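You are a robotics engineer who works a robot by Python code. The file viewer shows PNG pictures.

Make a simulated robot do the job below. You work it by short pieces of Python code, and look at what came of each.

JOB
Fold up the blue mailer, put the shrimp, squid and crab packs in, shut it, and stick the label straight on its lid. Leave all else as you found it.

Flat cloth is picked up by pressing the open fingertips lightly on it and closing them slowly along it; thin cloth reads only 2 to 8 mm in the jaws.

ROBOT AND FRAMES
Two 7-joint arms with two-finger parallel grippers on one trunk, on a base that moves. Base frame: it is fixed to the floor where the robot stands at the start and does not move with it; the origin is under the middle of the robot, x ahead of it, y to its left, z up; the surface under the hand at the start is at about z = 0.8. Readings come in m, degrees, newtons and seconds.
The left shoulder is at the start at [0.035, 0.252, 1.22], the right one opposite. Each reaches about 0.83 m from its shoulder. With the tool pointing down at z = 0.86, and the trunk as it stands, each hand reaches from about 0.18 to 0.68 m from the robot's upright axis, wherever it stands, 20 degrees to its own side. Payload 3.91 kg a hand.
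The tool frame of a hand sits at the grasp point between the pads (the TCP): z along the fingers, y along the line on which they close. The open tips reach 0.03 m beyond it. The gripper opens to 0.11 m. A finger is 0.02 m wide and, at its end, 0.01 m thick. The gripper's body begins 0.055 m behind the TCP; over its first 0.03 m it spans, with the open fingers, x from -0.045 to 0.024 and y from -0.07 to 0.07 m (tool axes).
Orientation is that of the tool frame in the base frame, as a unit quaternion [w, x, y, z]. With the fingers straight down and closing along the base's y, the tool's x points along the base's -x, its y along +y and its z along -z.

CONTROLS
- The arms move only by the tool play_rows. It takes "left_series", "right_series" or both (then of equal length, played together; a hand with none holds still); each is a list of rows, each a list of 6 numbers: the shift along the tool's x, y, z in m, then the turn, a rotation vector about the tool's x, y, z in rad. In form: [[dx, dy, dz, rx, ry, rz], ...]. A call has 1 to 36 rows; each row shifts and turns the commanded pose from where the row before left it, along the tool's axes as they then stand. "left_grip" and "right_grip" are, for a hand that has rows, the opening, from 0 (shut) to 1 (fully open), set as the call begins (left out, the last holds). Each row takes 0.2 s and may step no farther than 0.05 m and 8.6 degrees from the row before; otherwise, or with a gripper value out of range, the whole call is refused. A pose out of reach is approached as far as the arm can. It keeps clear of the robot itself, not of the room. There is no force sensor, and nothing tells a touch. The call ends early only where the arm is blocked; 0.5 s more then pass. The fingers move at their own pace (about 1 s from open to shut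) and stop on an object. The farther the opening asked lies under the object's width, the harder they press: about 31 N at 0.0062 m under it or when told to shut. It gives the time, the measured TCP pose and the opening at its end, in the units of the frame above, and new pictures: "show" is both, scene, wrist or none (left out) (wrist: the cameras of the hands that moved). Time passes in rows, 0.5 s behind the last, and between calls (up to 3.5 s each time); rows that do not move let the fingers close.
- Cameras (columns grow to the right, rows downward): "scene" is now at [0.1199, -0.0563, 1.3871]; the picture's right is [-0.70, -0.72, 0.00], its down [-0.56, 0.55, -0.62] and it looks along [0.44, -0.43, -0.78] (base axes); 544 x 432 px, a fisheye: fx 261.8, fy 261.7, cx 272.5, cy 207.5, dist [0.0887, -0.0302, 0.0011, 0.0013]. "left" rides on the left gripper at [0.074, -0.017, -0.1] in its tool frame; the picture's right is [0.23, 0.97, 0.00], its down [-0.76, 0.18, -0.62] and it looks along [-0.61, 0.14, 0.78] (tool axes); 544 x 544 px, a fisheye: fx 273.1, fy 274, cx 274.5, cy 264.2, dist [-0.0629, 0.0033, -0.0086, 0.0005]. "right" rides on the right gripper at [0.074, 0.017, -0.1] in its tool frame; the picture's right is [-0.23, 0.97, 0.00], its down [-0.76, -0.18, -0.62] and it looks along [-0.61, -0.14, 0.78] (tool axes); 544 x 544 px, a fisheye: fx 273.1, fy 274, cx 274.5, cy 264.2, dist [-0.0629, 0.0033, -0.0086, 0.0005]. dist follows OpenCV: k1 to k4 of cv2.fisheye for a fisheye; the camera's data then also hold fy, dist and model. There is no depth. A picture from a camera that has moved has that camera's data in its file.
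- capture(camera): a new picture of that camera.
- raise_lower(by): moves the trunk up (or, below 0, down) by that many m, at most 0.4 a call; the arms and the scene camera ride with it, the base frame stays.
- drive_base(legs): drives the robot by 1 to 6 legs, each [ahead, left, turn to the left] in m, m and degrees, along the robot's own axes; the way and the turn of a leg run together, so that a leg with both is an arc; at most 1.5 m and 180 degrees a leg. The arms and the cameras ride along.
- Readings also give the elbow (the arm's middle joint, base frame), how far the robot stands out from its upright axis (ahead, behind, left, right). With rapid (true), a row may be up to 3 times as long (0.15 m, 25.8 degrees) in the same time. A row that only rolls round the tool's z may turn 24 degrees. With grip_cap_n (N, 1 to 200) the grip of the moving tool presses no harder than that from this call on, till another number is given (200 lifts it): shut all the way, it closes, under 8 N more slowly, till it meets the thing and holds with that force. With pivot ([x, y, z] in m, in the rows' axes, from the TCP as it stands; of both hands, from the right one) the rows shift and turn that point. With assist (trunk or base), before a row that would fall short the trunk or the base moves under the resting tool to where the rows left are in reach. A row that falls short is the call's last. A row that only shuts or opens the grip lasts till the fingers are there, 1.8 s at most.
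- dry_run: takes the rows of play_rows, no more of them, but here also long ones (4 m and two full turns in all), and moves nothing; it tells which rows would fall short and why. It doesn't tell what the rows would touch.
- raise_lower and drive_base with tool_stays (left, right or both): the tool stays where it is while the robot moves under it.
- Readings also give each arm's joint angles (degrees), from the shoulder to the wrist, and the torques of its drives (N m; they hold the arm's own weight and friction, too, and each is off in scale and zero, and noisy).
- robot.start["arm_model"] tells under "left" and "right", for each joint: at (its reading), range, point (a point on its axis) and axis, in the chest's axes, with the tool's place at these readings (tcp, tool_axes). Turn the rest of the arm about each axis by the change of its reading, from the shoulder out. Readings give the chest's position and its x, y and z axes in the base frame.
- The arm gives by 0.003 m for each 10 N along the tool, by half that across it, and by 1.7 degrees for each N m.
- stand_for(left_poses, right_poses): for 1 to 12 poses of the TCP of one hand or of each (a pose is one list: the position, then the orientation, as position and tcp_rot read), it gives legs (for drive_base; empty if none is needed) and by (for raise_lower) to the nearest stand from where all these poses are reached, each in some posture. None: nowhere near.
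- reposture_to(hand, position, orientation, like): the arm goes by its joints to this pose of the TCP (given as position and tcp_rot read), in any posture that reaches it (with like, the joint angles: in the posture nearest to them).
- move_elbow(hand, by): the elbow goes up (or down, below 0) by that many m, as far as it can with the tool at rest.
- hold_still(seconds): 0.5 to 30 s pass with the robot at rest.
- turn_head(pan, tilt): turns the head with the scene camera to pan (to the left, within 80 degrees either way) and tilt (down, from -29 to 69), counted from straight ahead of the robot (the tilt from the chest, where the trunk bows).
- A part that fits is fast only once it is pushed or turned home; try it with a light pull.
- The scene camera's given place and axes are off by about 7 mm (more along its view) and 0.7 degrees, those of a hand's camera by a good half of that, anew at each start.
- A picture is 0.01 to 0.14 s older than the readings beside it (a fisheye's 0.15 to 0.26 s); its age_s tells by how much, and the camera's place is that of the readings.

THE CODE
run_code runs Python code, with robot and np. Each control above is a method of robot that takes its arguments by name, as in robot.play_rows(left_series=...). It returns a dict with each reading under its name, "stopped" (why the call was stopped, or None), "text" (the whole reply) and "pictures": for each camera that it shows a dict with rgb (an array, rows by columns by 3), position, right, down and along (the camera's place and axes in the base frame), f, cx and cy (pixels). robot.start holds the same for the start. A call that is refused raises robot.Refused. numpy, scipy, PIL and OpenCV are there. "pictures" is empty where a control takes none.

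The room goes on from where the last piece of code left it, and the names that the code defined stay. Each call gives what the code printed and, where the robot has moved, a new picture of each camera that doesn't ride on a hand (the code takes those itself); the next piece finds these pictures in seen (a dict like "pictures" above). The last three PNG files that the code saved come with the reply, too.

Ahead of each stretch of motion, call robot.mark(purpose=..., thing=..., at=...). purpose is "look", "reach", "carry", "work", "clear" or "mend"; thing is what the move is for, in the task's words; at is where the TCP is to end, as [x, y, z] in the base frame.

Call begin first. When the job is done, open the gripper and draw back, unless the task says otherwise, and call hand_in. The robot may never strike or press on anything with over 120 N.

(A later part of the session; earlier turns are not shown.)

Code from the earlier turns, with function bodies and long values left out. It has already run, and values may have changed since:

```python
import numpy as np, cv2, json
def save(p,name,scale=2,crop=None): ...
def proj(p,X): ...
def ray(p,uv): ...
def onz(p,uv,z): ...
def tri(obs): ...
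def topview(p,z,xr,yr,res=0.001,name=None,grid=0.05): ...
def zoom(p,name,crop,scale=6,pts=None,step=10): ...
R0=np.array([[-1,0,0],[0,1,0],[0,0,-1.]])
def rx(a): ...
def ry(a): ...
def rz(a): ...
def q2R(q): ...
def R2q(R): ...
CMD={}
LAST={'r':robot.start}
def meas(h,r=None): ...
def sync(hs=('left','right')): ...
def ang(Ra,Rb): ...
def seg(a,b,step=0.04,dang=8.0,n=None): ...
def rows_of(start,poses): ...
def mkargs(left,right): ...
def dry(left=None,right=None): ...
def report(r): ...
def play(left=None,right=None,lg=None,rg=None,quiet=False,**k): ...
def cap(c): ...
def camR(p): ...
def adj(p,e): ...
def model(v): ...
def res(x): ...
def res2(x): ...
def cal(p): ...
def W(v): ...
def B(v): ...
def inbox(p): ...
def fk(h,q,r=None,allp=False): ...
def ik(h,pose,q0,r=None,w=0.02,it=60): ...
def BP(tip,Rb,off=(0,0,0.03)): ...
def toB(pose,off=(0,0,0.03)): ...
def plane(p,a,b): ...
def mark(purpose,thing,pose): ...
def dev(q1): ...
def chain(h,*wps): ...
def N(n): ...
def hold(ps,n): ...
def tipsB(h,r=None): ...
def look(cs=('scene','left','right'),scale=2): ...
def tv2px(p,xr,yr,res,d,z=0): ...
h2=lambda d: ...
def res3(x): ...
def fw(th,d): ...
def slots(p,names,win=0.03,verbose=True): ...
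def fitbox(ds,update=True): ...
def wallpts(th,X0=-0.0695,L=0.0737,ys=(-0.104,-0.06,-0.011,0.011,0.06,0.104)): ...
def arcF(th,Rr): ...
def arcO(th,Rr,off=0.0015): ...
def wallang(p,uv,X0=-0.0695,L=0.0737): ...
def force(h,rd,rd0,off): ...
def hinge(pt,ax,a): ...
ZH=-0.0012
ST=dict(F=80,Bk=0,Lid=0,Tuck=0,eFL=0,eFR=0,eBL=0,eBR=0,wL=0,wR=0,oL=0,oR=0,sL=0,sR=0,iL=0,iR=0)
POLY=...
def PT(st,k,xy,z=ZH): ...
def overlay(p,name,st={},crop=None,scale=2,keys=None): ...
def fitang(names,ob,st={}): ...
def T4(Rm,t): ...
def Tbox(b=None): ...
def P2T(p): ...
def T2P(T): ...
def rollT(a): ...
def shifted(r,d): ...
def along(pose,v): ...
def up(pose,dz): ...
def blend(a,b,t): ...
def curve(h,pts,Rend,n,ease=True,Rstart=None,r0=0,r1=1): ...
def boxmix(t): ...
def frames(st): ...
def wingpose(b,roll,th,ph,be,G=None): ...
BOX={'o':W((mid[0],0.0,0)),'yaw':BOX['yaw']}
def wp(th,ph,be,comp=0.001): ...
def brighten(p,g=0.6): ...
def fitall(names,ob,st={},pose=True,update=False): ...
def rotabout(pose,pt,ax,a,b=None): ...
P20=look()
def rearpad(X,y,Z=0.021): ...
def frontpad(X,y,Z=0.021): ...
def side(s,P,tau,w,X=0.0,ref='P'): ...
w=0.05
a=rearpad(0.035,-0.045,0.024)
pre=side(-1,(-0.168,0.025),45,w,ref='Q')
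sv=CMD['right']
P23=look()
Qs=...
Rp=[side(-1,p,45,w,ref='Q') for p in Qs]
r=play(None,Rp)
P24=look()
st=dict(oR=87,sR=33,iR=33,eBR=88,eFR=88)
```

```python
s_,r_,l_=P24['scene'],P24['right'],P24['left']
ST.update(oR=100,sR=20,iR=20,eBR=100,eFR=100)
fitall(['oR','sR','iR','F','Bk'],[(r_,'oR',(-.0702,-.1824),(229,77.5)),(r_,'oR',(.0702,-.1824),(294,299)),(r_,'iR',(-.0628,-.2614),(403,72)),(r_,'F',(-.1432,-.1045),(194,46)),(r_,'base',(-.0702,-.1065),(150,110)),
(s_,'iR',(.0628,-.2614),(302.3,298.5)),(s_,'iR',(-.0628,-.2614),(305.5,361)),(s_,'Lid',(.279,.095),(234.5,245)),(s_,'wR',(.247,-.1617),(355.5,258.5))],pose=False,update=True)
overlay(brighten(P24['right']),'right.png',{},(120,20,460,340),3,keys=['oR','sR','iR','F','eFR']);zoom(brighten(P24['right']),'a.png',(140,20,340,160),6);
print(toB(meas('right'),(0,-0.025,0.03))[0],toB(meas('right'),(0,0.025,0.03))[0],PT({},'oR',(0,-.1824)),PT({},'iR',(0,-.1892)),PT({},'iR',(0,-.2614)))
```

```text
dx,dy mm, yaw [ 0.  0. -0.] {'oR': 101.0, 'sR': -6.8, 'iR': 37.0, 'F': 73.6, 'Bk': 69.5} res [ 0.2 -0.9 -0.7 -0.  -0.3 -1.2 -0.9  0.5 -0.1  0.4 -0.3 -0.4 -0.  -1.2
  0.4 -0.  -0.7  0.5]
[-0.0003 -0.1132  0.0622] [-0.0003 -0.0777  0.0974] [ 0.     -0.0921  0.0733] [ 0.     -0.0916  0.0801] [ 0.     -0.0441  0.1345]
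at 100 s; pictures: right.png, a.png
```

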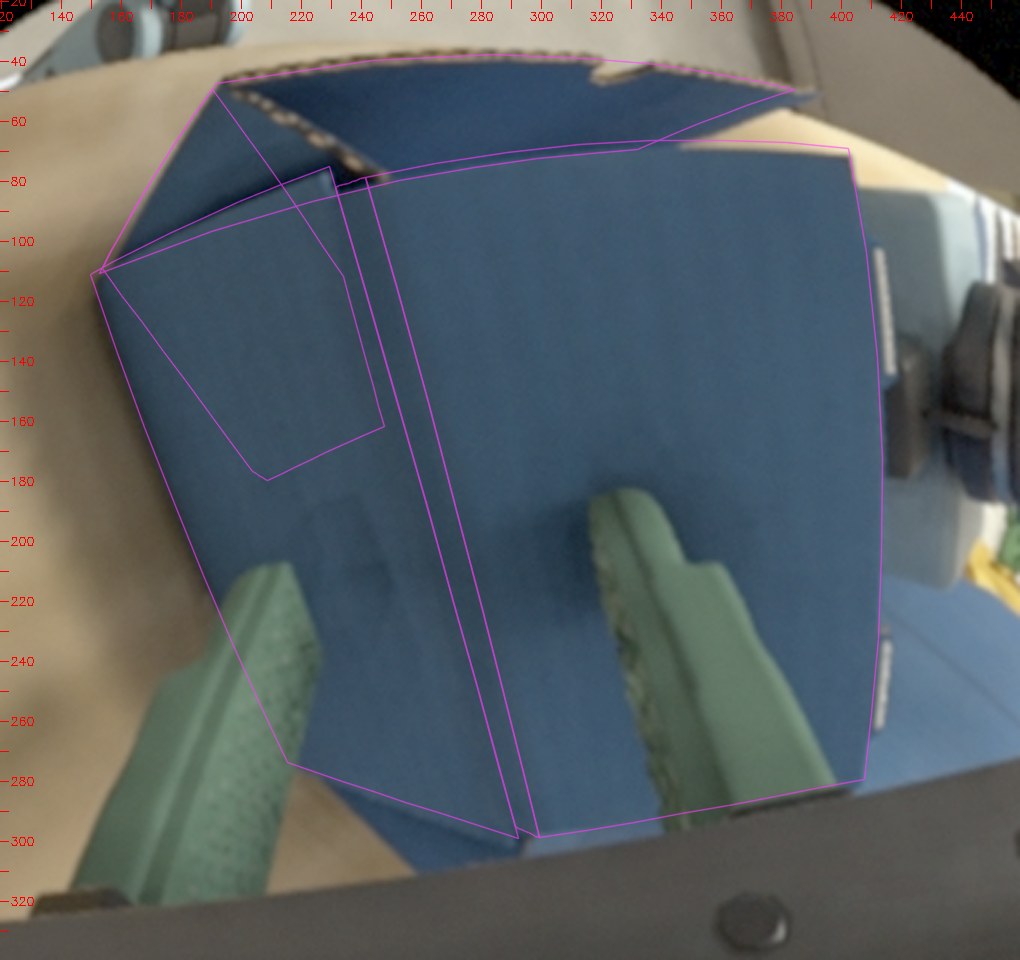

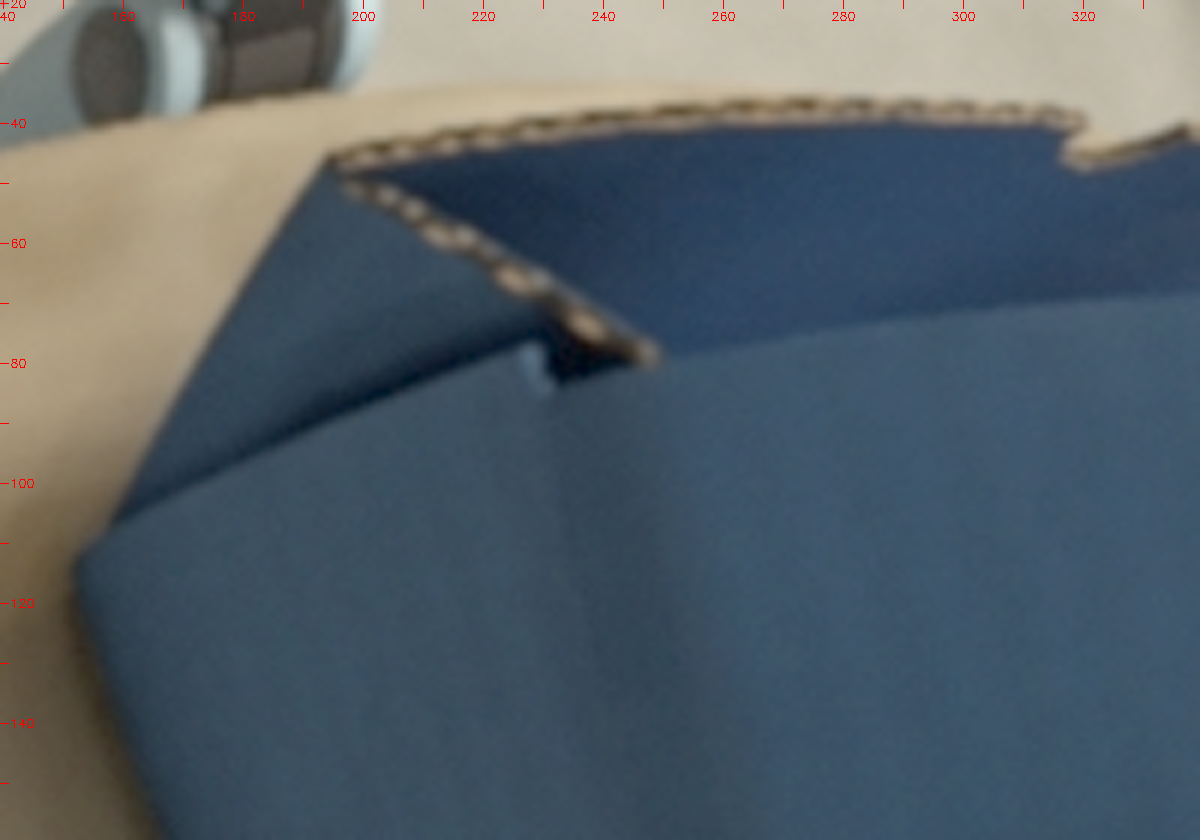

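```python
P25=look()
print(ST); print(BOX)
```

```text
{'F': 73.58440155719065, 'Bk': 69.45829313508648, 'Lid': -5, 'Tuck': 1.5398484036834617, 'eFL': -6.263139347778378, 'eFR': 100, 'eBL': -9.361342473578977, 'eBR': 100, 'wL': 0, 'wR': -0.5858124395257835, 'oL': 0, 'oR': 100.95791881190925, 'sL': 0, 'sR': -6.824565899675061, 'iL': 0, 'iR': 37.032364013357466}
{'o': array([ 0.3796, -0.534 ,  0.8032]), 'yaw': np.float64(-9.592014597312662)}
at 100 s; pictures: scene.png, left.png, right.png
```

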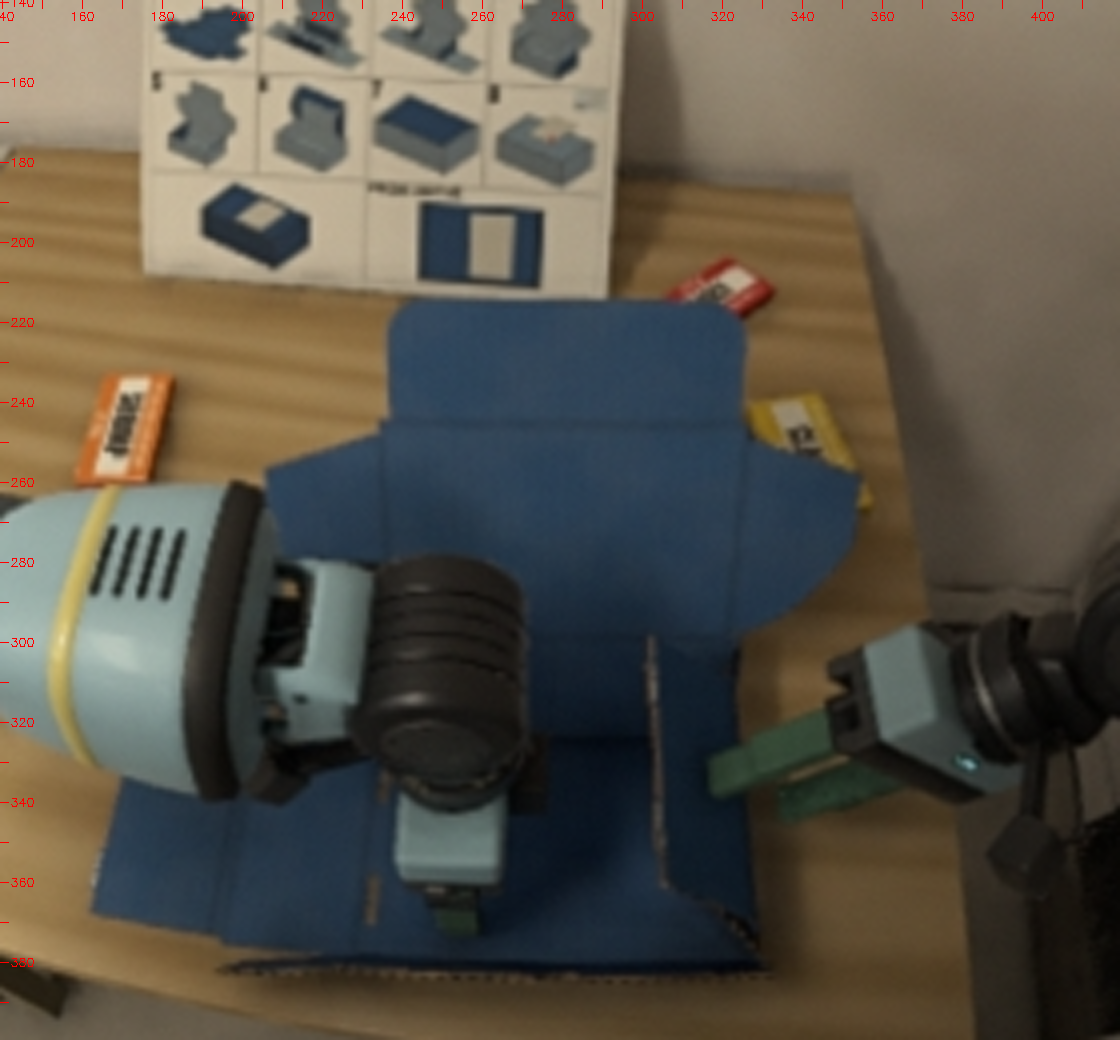

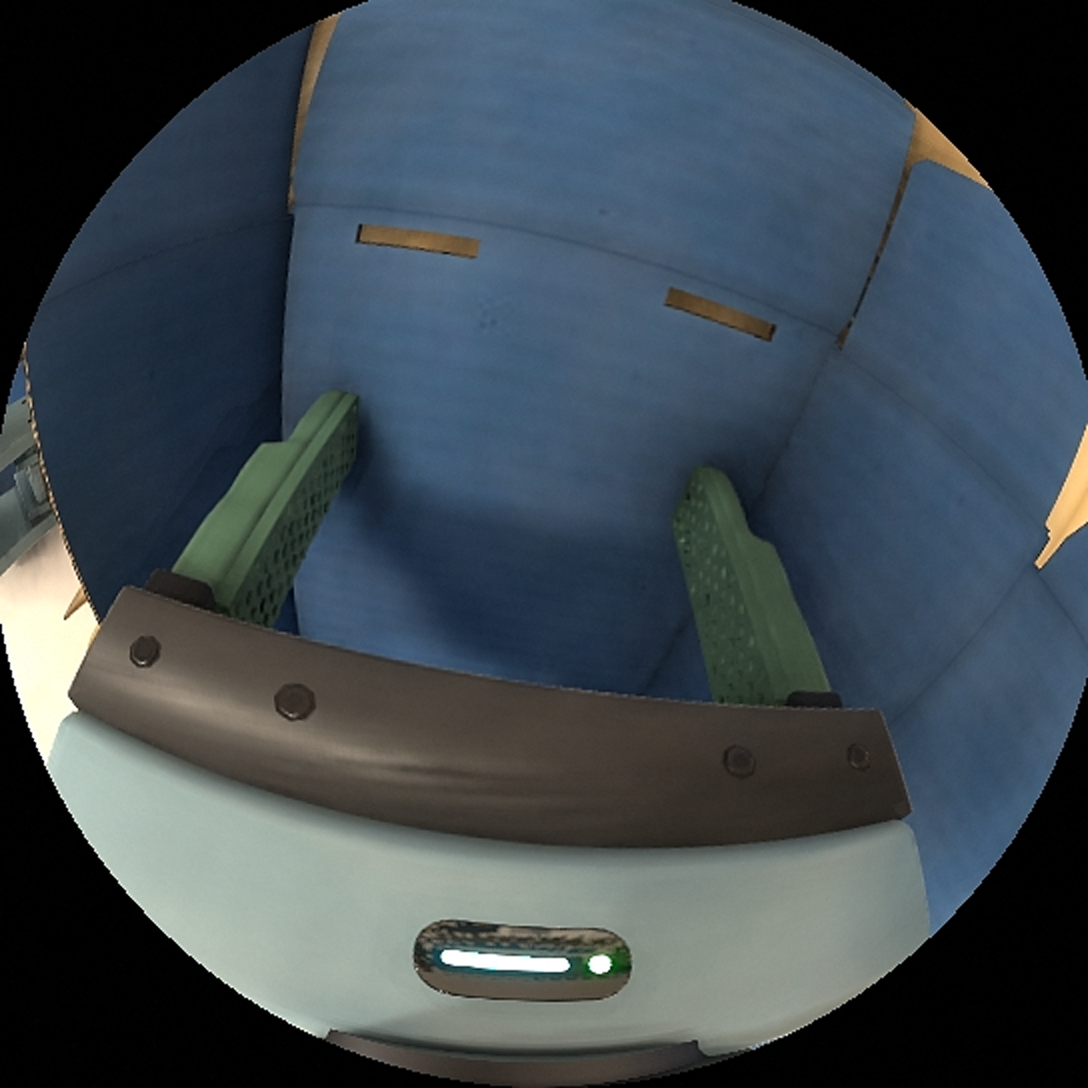

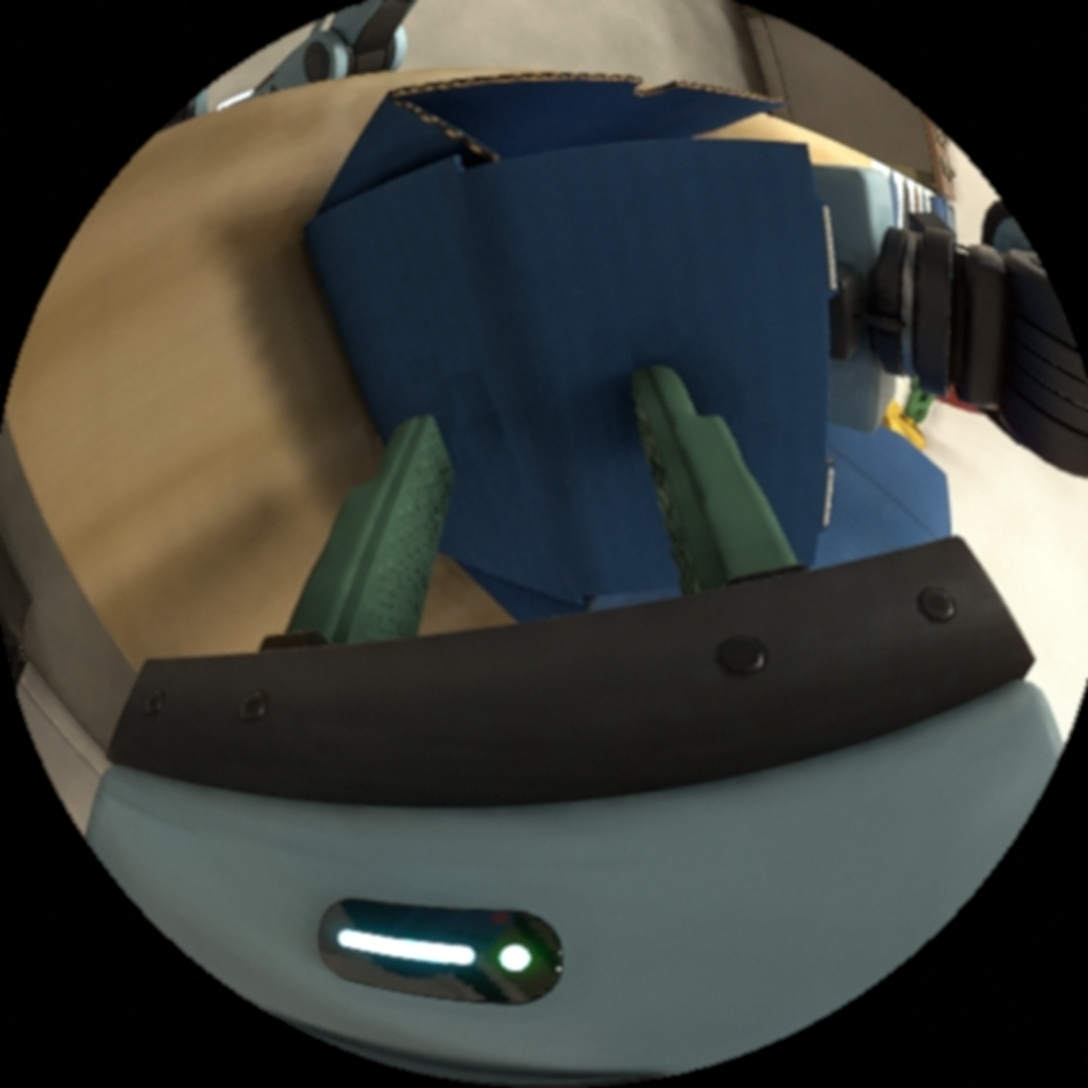

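```python
for k,v in POLY.items(): print(k,np.round(v,4).tolist())
print(ZH)
for k in ('eFR','eBR','oR','sR','iR'):
    print(k,[ (PT({},k,xy)*1000).round(1).tolist() for xy in POLY[k]])
print(tipsB('right'),tipsB('left'))
overlay(P25['right'],'a.png',crop=(130,20,430,200),scale=4,keys=['eFR','eBR','oR','sR','iR','F'])
overlay(P25['scene'],'b.png',crop=(280,285,345,395),scale=10,keys=['eFR','eBR','oR','sR','iR','F','Bk'])
zoom(P25['right'],'c.png',(180,30,300,120),9)
```

```text
base [[-0.0695, -0.1065], [0.0695, -0.1065], [0.0695, 0.1065], [-0.0695, 0.1065]]
F [[-0.0695, -0.1045], [-0.1432, -0.1045], [-0.1432, 0.1045], [-0.0695, 0.1045]]
Bk [[0.0695, -0.1045], [0.144, -0.1045], [0.144, 0.1045], [0.0695, 0.1045]]
Lid [[0.144, -0.096], [0.279, -0.096], [0.279, 0.096], [0.144, 0.096]]
Tuck [[0.279, -0.091], [0.328, -0.091], [0.341, -0.086], [0.346, -0.073], [0.346, 0.073], [0.341, 0.086], [0.328, 0.091], [0.279, 0.091]]
eFL [[-0.0725, 0.1045], [-0.0725, 0.165], [-0.076, 0.1685], [-0.125, 0.1685], [-0.139, 0.144], [-0.1415, 0.1045]]
eBL [[0.0725, 0.1045], [0.0725, 0.165], [0.076, 0.1685], [0.125, 0.1685], [0.139, 0.144], [0.1415, 0.1045]]
wL [[0.146, 0.096], [0.152, 0.113], [0.165, 0.132], [0.182, 0.149], [0.2, 0.1617], [0.247, 0.1617], [0.27, 0.096]]
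oL [[-0.0702, 0.1065], [-0.0702, 0.1824], [0.0702, 0.1824], [0.0702, 0.1065]]
sL [[-0.0665, 0.1824], [-0.0665, 0.1892], [0.0665, 0.1892], [0.0665, 0.1824]]
iL [[-0.0665, 0.1892], [-0.0628, 0.2614], [0.0628, 0.2614], [0.0665, 0.1892]]
eFR [[-0.0725, -0.1045], [-0.0725, -0.165], [-0.076, -0.1685], [-0.125, -0.1685], [-0.139, -0.144], [-0.1415, -0.1045]]
eBR [[0.0725, -0.1045], [0.0725, -0.165], [0.076, -0.1685], [0.125, -0.1685], [0.139, -0.144], [0.1415, -0.1045]]
wR [[0.146, -0.096], [0.152, -0.113], [0.165, -0.132], [0.182, -0.149], [0.2, -0.1617], [0.247, -0.1617], [0.27, -0.096]]
oR [[-0.0702, -0.1065], [-0.0702, -0.1824], [0.0702, -0.1824], [0.0702, -0.1065]]
sR [[-0.0665, -0.1824], [-0.0665, -0.1892], [0.0665, -0.1892], [0.0665, -0.1824]]
iR [[-0.0665, -0.1892], [-0.0628, -0.2614], [0.0628, -0.2614], [0.0665, -0.1892]]
-0.0012
eFR [[-70.3, -104.5, 1.7], [-13.2, -94.0, 18.5], [-10.9, -93.4, 22.8], [-24.7, -93.4, 69.8], [-51.8, -97.6, 76.5], [-89.8, -104.5, 67.9]]
eBR [[70.6, -104.5, 1.6], [14.8, -94.0, 22.5], [12.8, -93.4, 27.0], [30.0, -93.4, 72.9], [57.5, -97.6, 77.5], [94.8, -104.5, 66.2]]
oR [[-70.2, -106.5, -1.2], [-70.2, -92.1, 73.3], [70.2, -92.1, 73.3], [70.2, -106.5, -1.2]]
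sR [[-66.5, -92.1, 73.3], [-66.5, -91.6, 80.1], [66.5, -91.6, 80.1], [66.5, -92.1, 73.3]]
iR [[-66.5, -91.6, 80.1], [-62.8, -44.1, 134.5], [62.8, -44.1, 134.5], [66.5, -91.6, 80.1]]
[[-0.0003 -0.1128  0.0626]
 [-0.0003 -0.0781  0.097 ]] [[-0.0441  0.0493  0.0002]
 [ 0.0439  0.0497  0.0003]]
at 100 s; pictures: a.png, b.png, c.png
```

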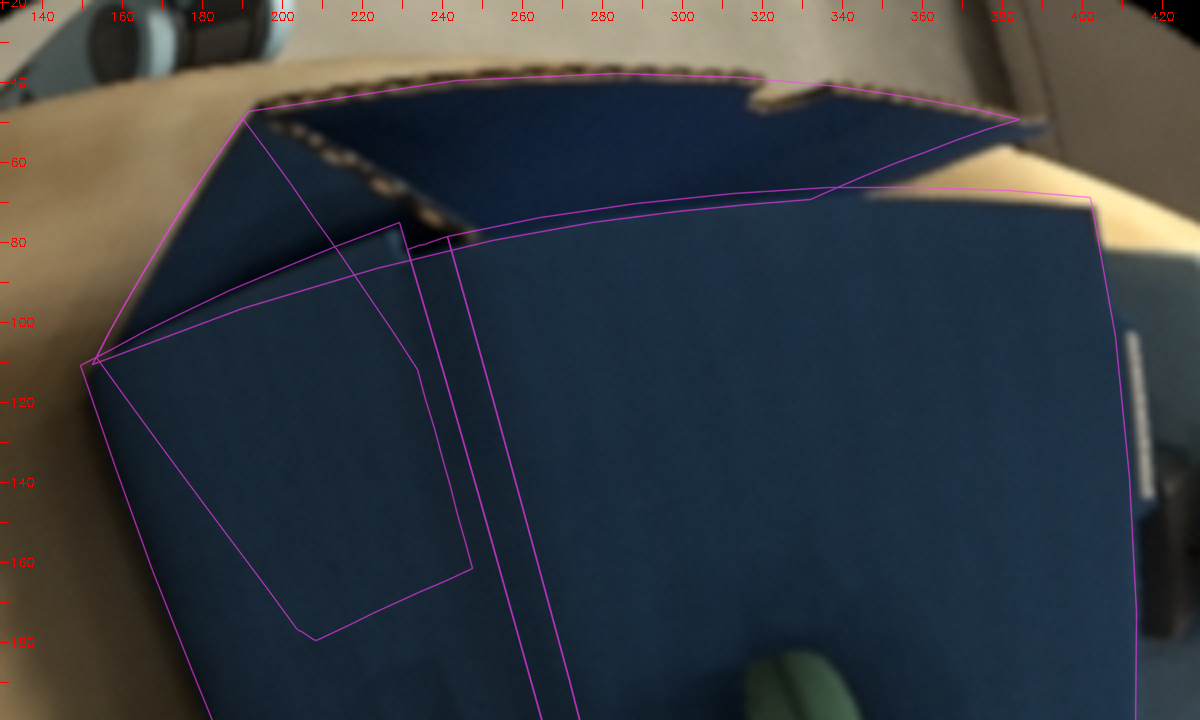

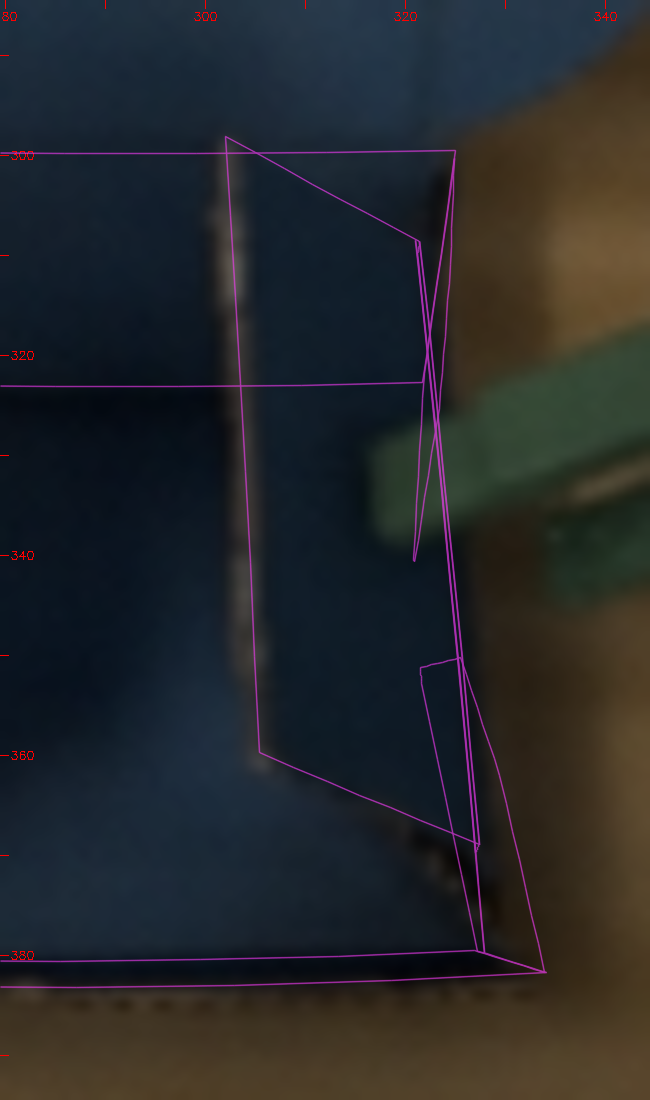

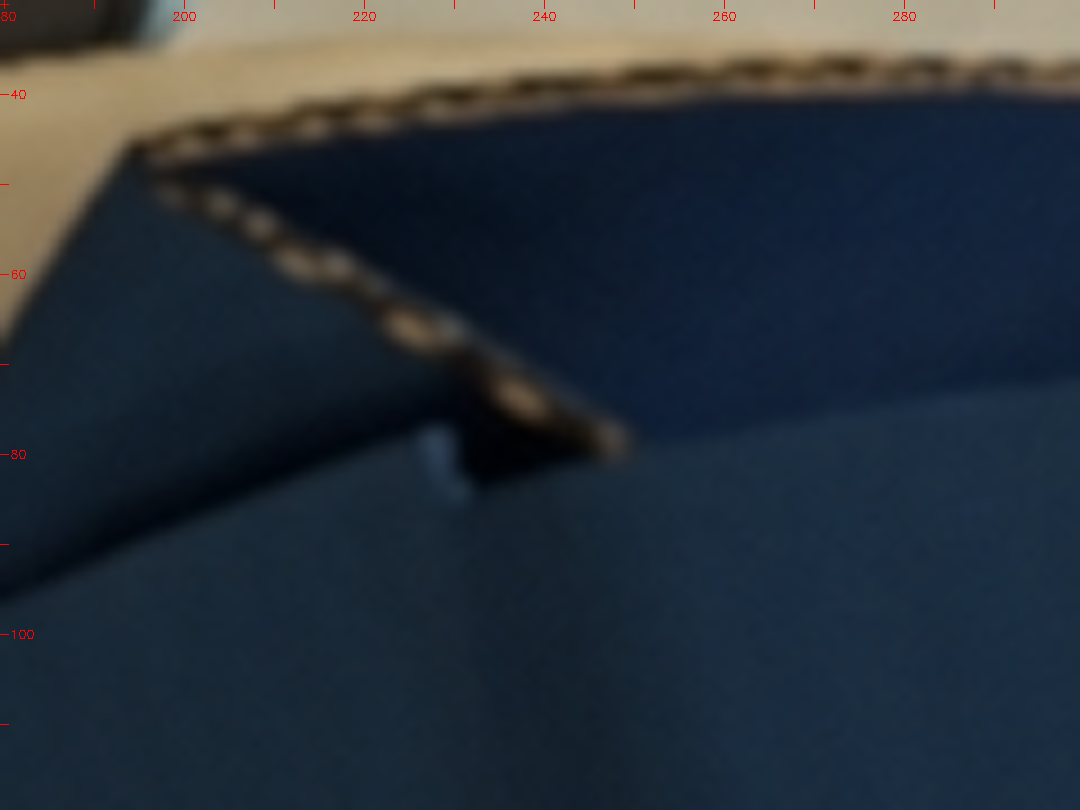

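```python
def sideC(s,C,tau,w,X=0.0):
    "pose with the inner finger's pad tip at C=(u,z)"
    return BP((X,s*(0.1065-C[0]),C[1]+ZH),rx(-s*tau)@R0,(0,-s*w/2,0.03))
def uz(h,s):
    t=tipsB(h);return np.c_[0.1065-s*t[:,1],t[:,2]-ZH].round(4).tolist()
print(uz('right',-1))
w=0.034
ps=chain('right',(sideC(-1,(0.024,0.092),42,w),N(1)),(sideC(-1,(0.027,0.081),27,w),N(3)),(sideC(-1,(0.028,0.066),10,w),N(3)))
print([ (toB(p,(0,w/2,0.03))[0]*1000).round(0).tolist() for p in ps])
r=dry(None,ps)
mark('work','right side wall of the blue mailer',ps[-1])
r=play(right=ps,rg=w/0.11)
print(uz('right',-1))
P26=look()
```

```text
[[-0.0063, 0.0638], [0.0284, 0.0982]]
[[0.0, -82.0, 91.0], [-0.0, -81.0, 87.0], [0.0, -80.0, 83.0], [0.0, -80.0, 80.0], [0.0, -79.0, 75.0], [-0.0, -79.0, 70.0], [0.0, -78.0, 65.0]]
every row is in reach
t 102.1 stopped: None
left [ 0.3877 -0.4851  0.8335] err mm [-0.3 -0.4  8.3] deg 0.37 grip 0.088 j [80.4, 19.7, -97.4, 106.1, 62.1, -82.0, -1.1]
right [ 0.3622 -0.6342  0.9136] err mm [-0.7 -1.2 19. ] deg 1.88 grip 0.0344 j [48.3, 31.7, -48.7, 125.4, 54.4, -104.5, 68.7]
[[-0.006, 0.0787], [0.0277, 0.0857]]
at 102 s; pictures: scene, scene.png, left.png, right.png
```

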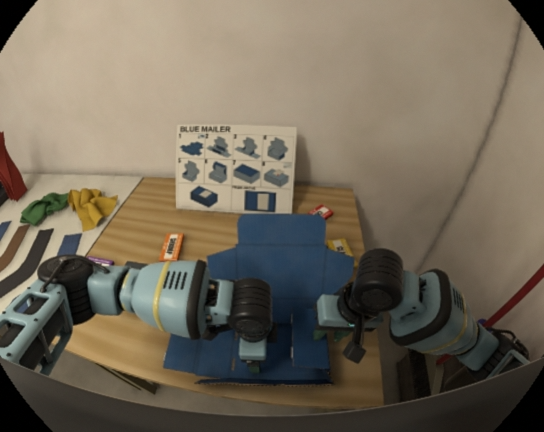

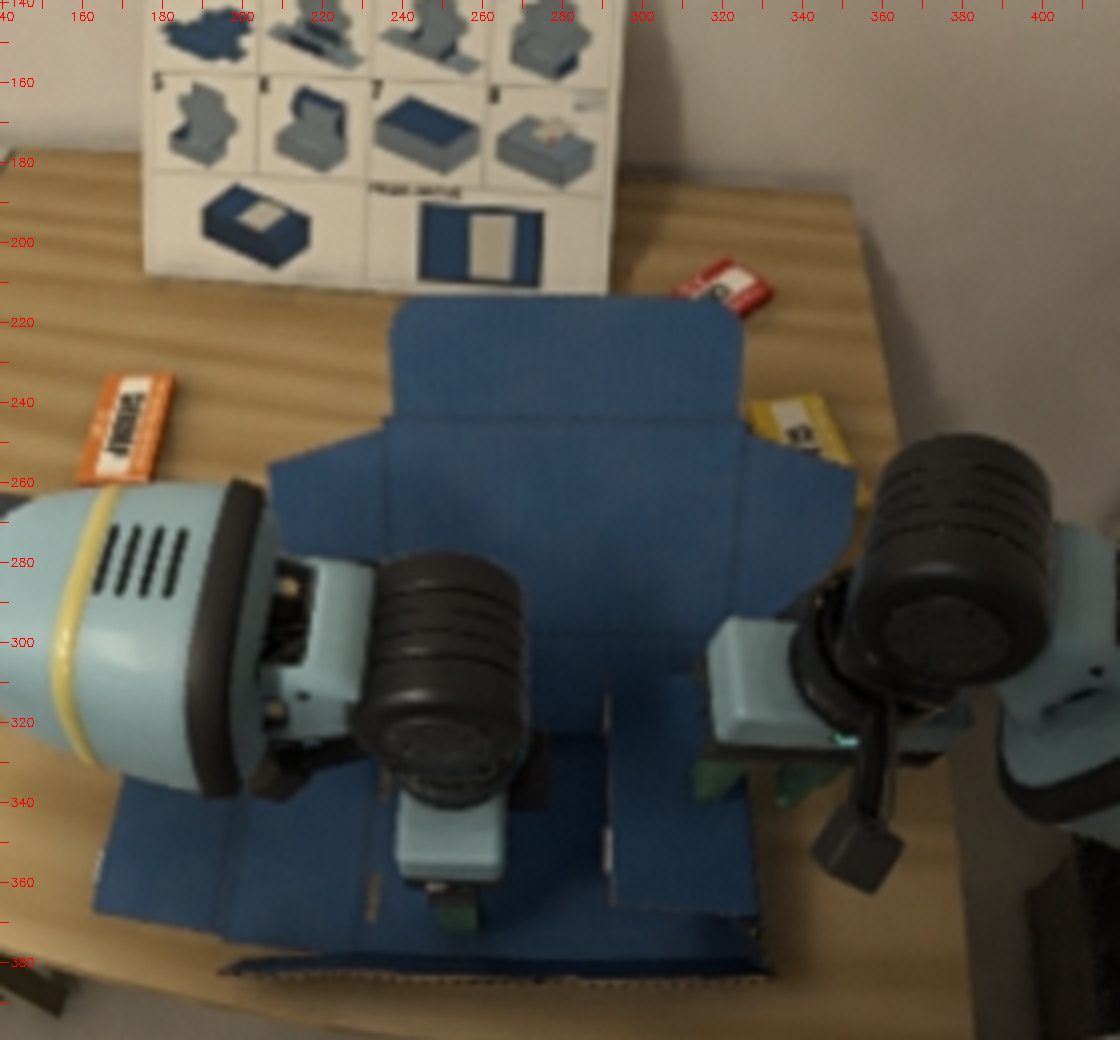

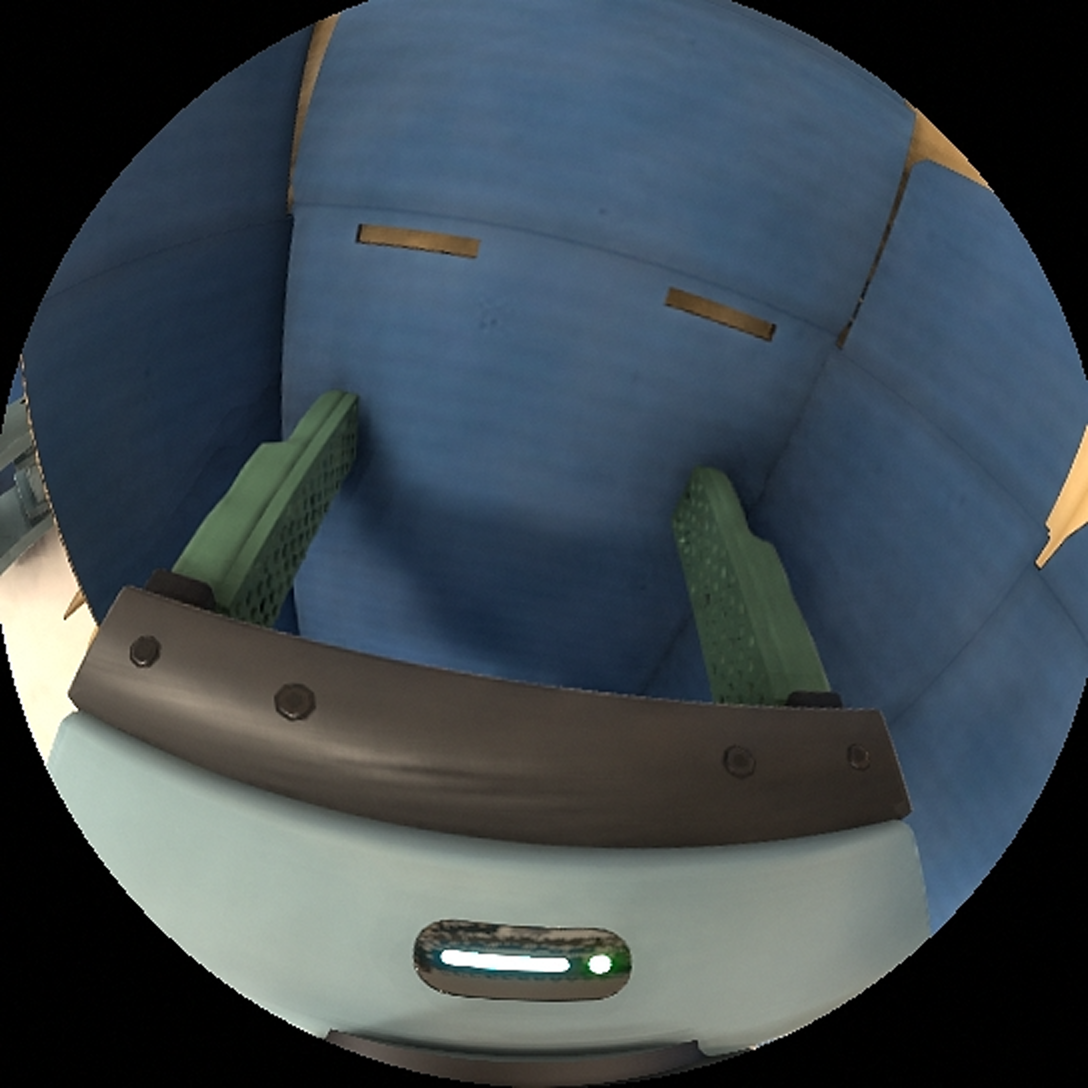

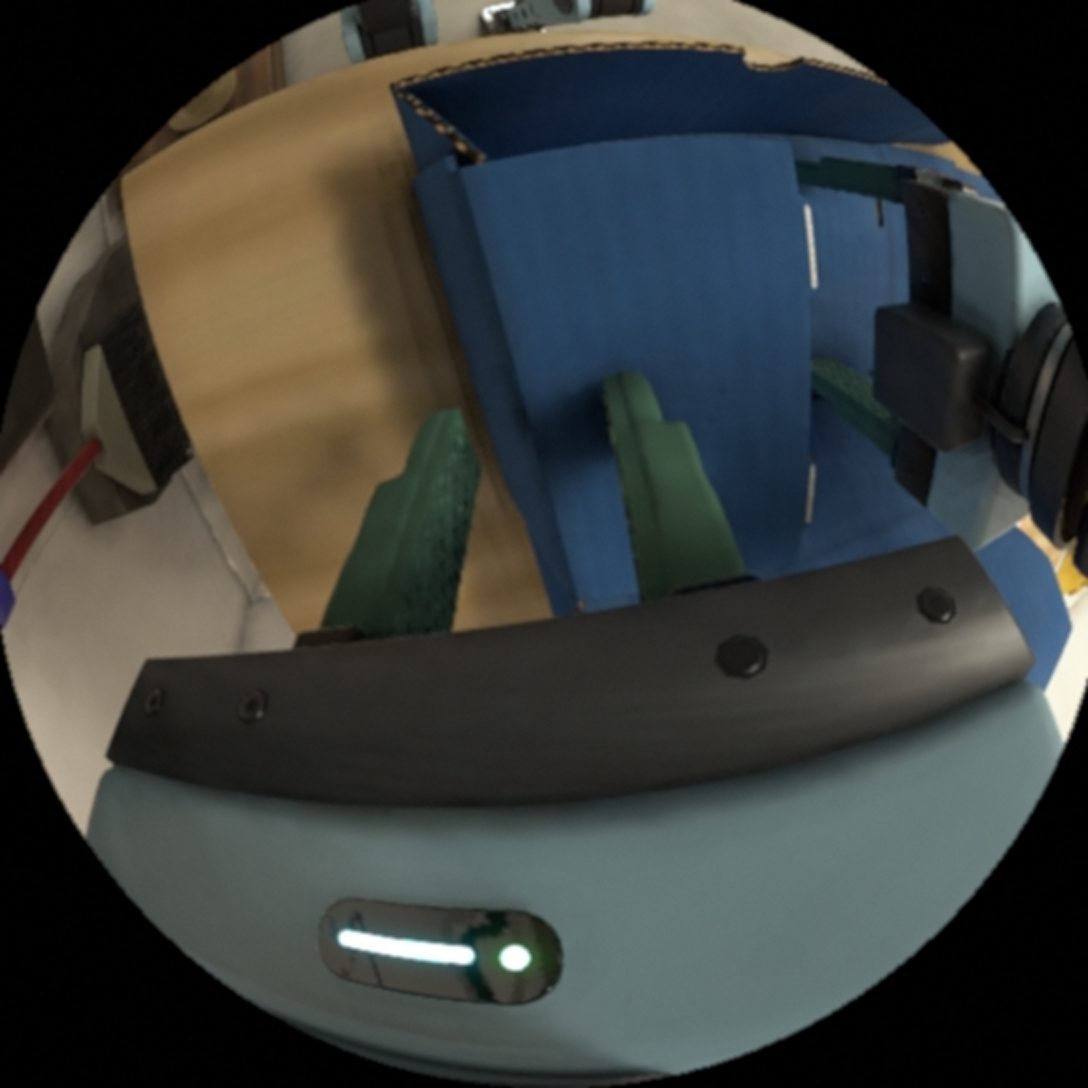

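```python
zoom(P26['right'],'a.png',(180,10,420,150),5)
zoom(P26['right'],'b.png',(240,180,440,330),6)
zoom(P26['scene'],'c.png',(275,280,345,395),10)
print(LAST['r']['right_joint_torques'] if 'right_joint_torques' in LAST['r'] else list(LAST['r'].keys()))
```

```text
['stopped', 'text', 'clock', 'left_position', 'left_tcp_rot', 'left_grip_width', 'left_joint angles', 'left_joint torques', 'left_elbow', 'right_position', 'right_tcp_rot', 'right_grip_width', 'right_joint angles', 'right_joint torques', 'right_elbow', "right joints allow a turn about the tool's z of", 'trunk travel left (down, up)', 'robot x, y, heading', 'stands out', 'chest position', 'chest axes', 'head pan, tilt', 'pictures']
at 102 s; pictures: a.png, b.png, c.png
```

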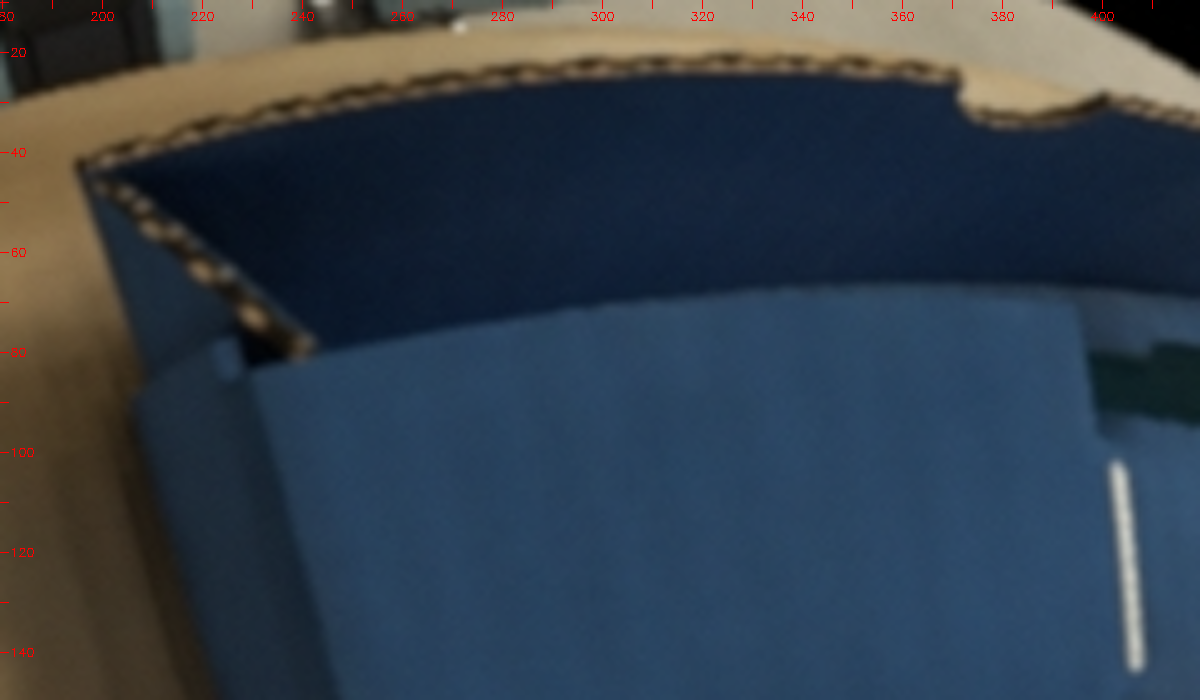

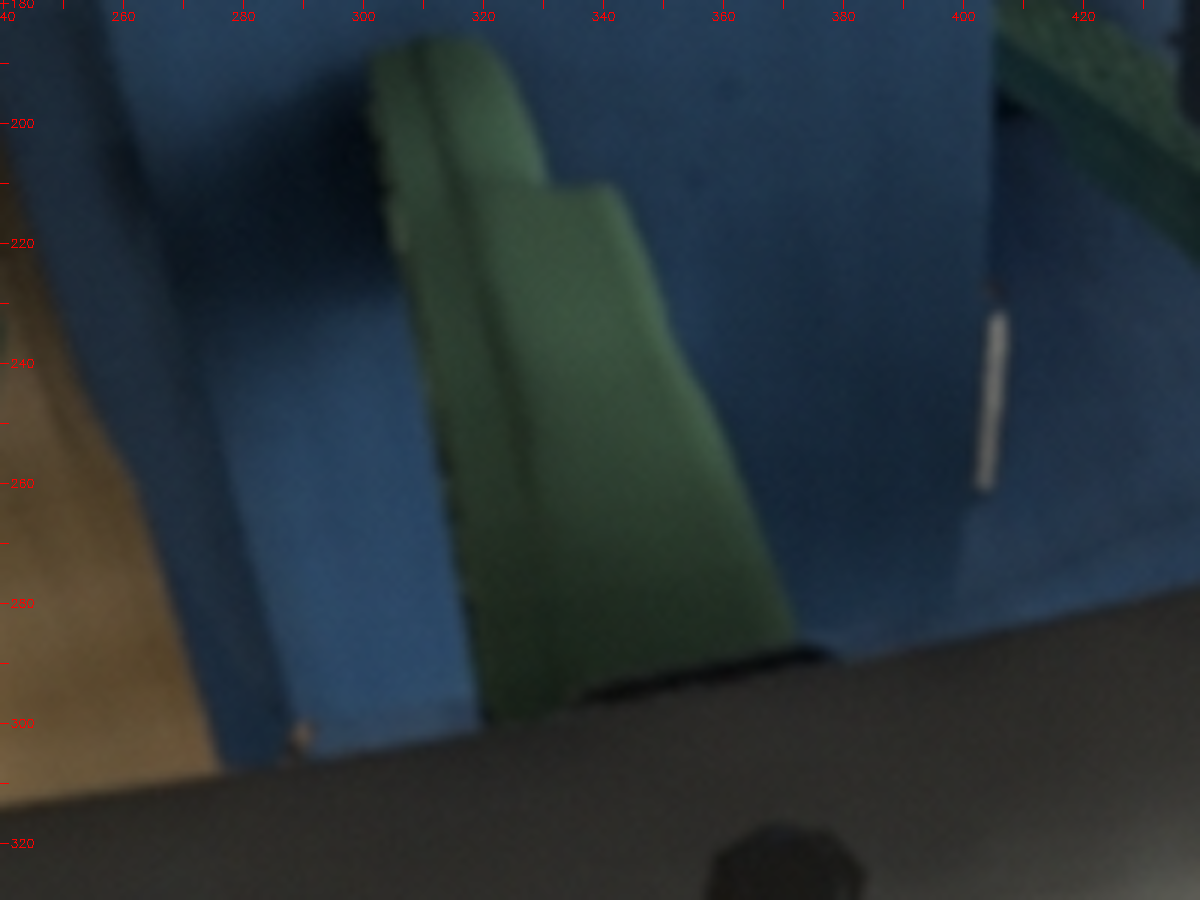

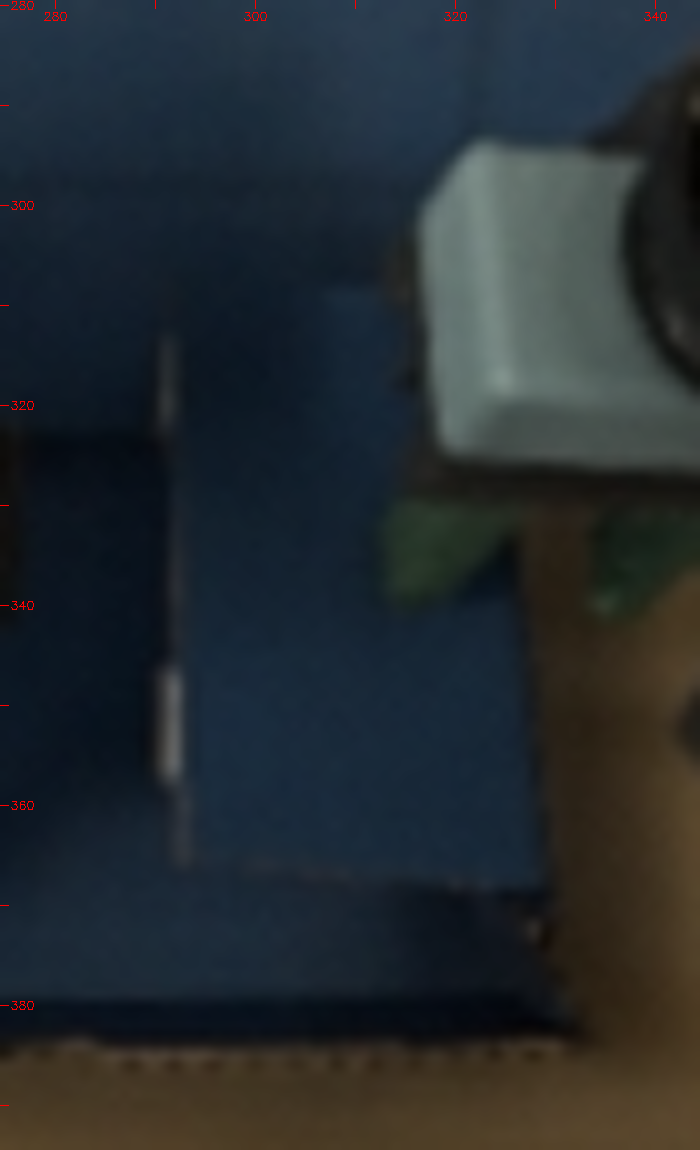

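```python
pr,psn=P26['right'],P26['scene']
ob=[(pr,'F',(-0.1432,-0.1045),(197,42.5)),(pr,'oR',(-0.0702,-0.1824),(225,78)),(pr,'iR',(-0.0665,-0.1892),(230,84)),(pr,'iR',(-0.0628,-0.2614),(396,72.5)),
(psn,'iR',(-0.0628,-0.2614),(292.7,365.7)),(psn,'iR',(-0.0665,-0.1892),(328.5,368.5)),(psn,'iR',(-0.036,-0.2644),(291,352)),(psn,'iR',(0.036,-0.2644),(291,318)),
(pr,'oR',(-0.0702,-0.1065),(207,90)),(psn,'F',(-0.1432,-0.1045),(333,384.3))]
x=fitall(['F','oR','sR','iR'],ob,st={'oR':98,'sR':20,'iR':50},pose=True)
x=fitall(['F','oR','sR','iR'],ob,st={'oR':98,'sR':20,'iR':50},pose=False,update=False)
ST.update(dict(zip(['F','oR','sR','iR'],x[3:])))
for e in (100,110,115,120,125,130):
    print(e,proj(inbox(pr),np.array([PT({'eFR':e},'eFR',(-0.1415+0.0025*t,-0.1045-0.04*t)) for t in (0,.5,.75,1)])).round(0).tolist(),(PT({'eFR':e},'eFR',(-0.139,-0.144))*1000).round(1))
for k in ('oR','sR','iR'):
    print(k,[ (PT({},k,xy)*1000).round(1).tolist() for xy in POLY[k]])
overlay(psn,'b.png',crop=(220,200,360,395),scale=6,st={'eFR':120,'eBR':120})
overlay(pr,'a.png',crop=(180,10,420,150),scale=5,st={'eFR':120,'eBR':120},keys=['eFR','oR','sR','iR','F'])
```

```text
dx,dy mm, yaw [ 0.5 -0.5 -0.1] {'F': 69.1, 'oR': 97.2, 'sR': 10.6, 'iR': 59.8} res [-0.  -0.6 -0.1 -0.2  0.8 -0.7 -0.9 -0.6  0.2 -1.   0.6 -0.7  0.1 -0.8
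 -0.6 -0.4  0.7 -0.5  1.1 -0.6]
dx,dy mm, yaw [ 0. -0.  0.] {'F': 69.4, 'oR': 96.9, 'sR': 10.7, 'iR': 59.5} res [ 0.2 -0.7 -0.1 -0.5  0.7 -0.9 -0.8 -0.9  0.3 -0.8  0.7 -0.5  0.2 -0.7
 -0.6 -0.3  0.8 -0.7  1.  -0.6]
100 [[198.0, 42.0], [214.0, 69.0], [222.0, 85.0], [232.0, 102.0]] [-57.5 -97.6  77.5]
110 [[198.0, 42.0], [220.0, 66.0], [233.0, 79.0], [245.0, 94.0]] [-59.2 -91.   76.9]
115 [[198.0, 42.0], [224.0, 64.0], [237.0, 76.0], [252.0, 90.0]] [-60.4 -87.8  76.4]
120 [[198.0, 42.0], [226.0, 62.0], [242.0, 73.0], [257.0, 86.0]] [-61.9 -84.8  75.9]
125 [[198.0, 42.0], [229.0, 59.0], [246.0, 70.0], [263.0, 81.0]] [-63.6 -81.8  75.2]
130 [[198.0, 42.0], [232.0, 57.0], [249.0, 66.0], [267.0, 76.0]] [-65.6 -79.1  74.5]
oR [[-70.2, -106.5, -1.2], [-70.2, -97.4, 74.1], [70.2, -97.4, 74.1], [70.2, -106.5, -1.2]]
sR [[-66.5, -97.4, 74.1], [-66.5, -95.3, 80.6], [66.5, -95.3, 80.6], [66.5, -97.4, 74.1]]
iR [[-66.5, -95.3, 80.6], [-62.8, -24.9, 96.8], [62.8, -24.9, 96.8], [66.5, -95.3, 80.6]]
at 102 s; pictures: b.png, a.png
```

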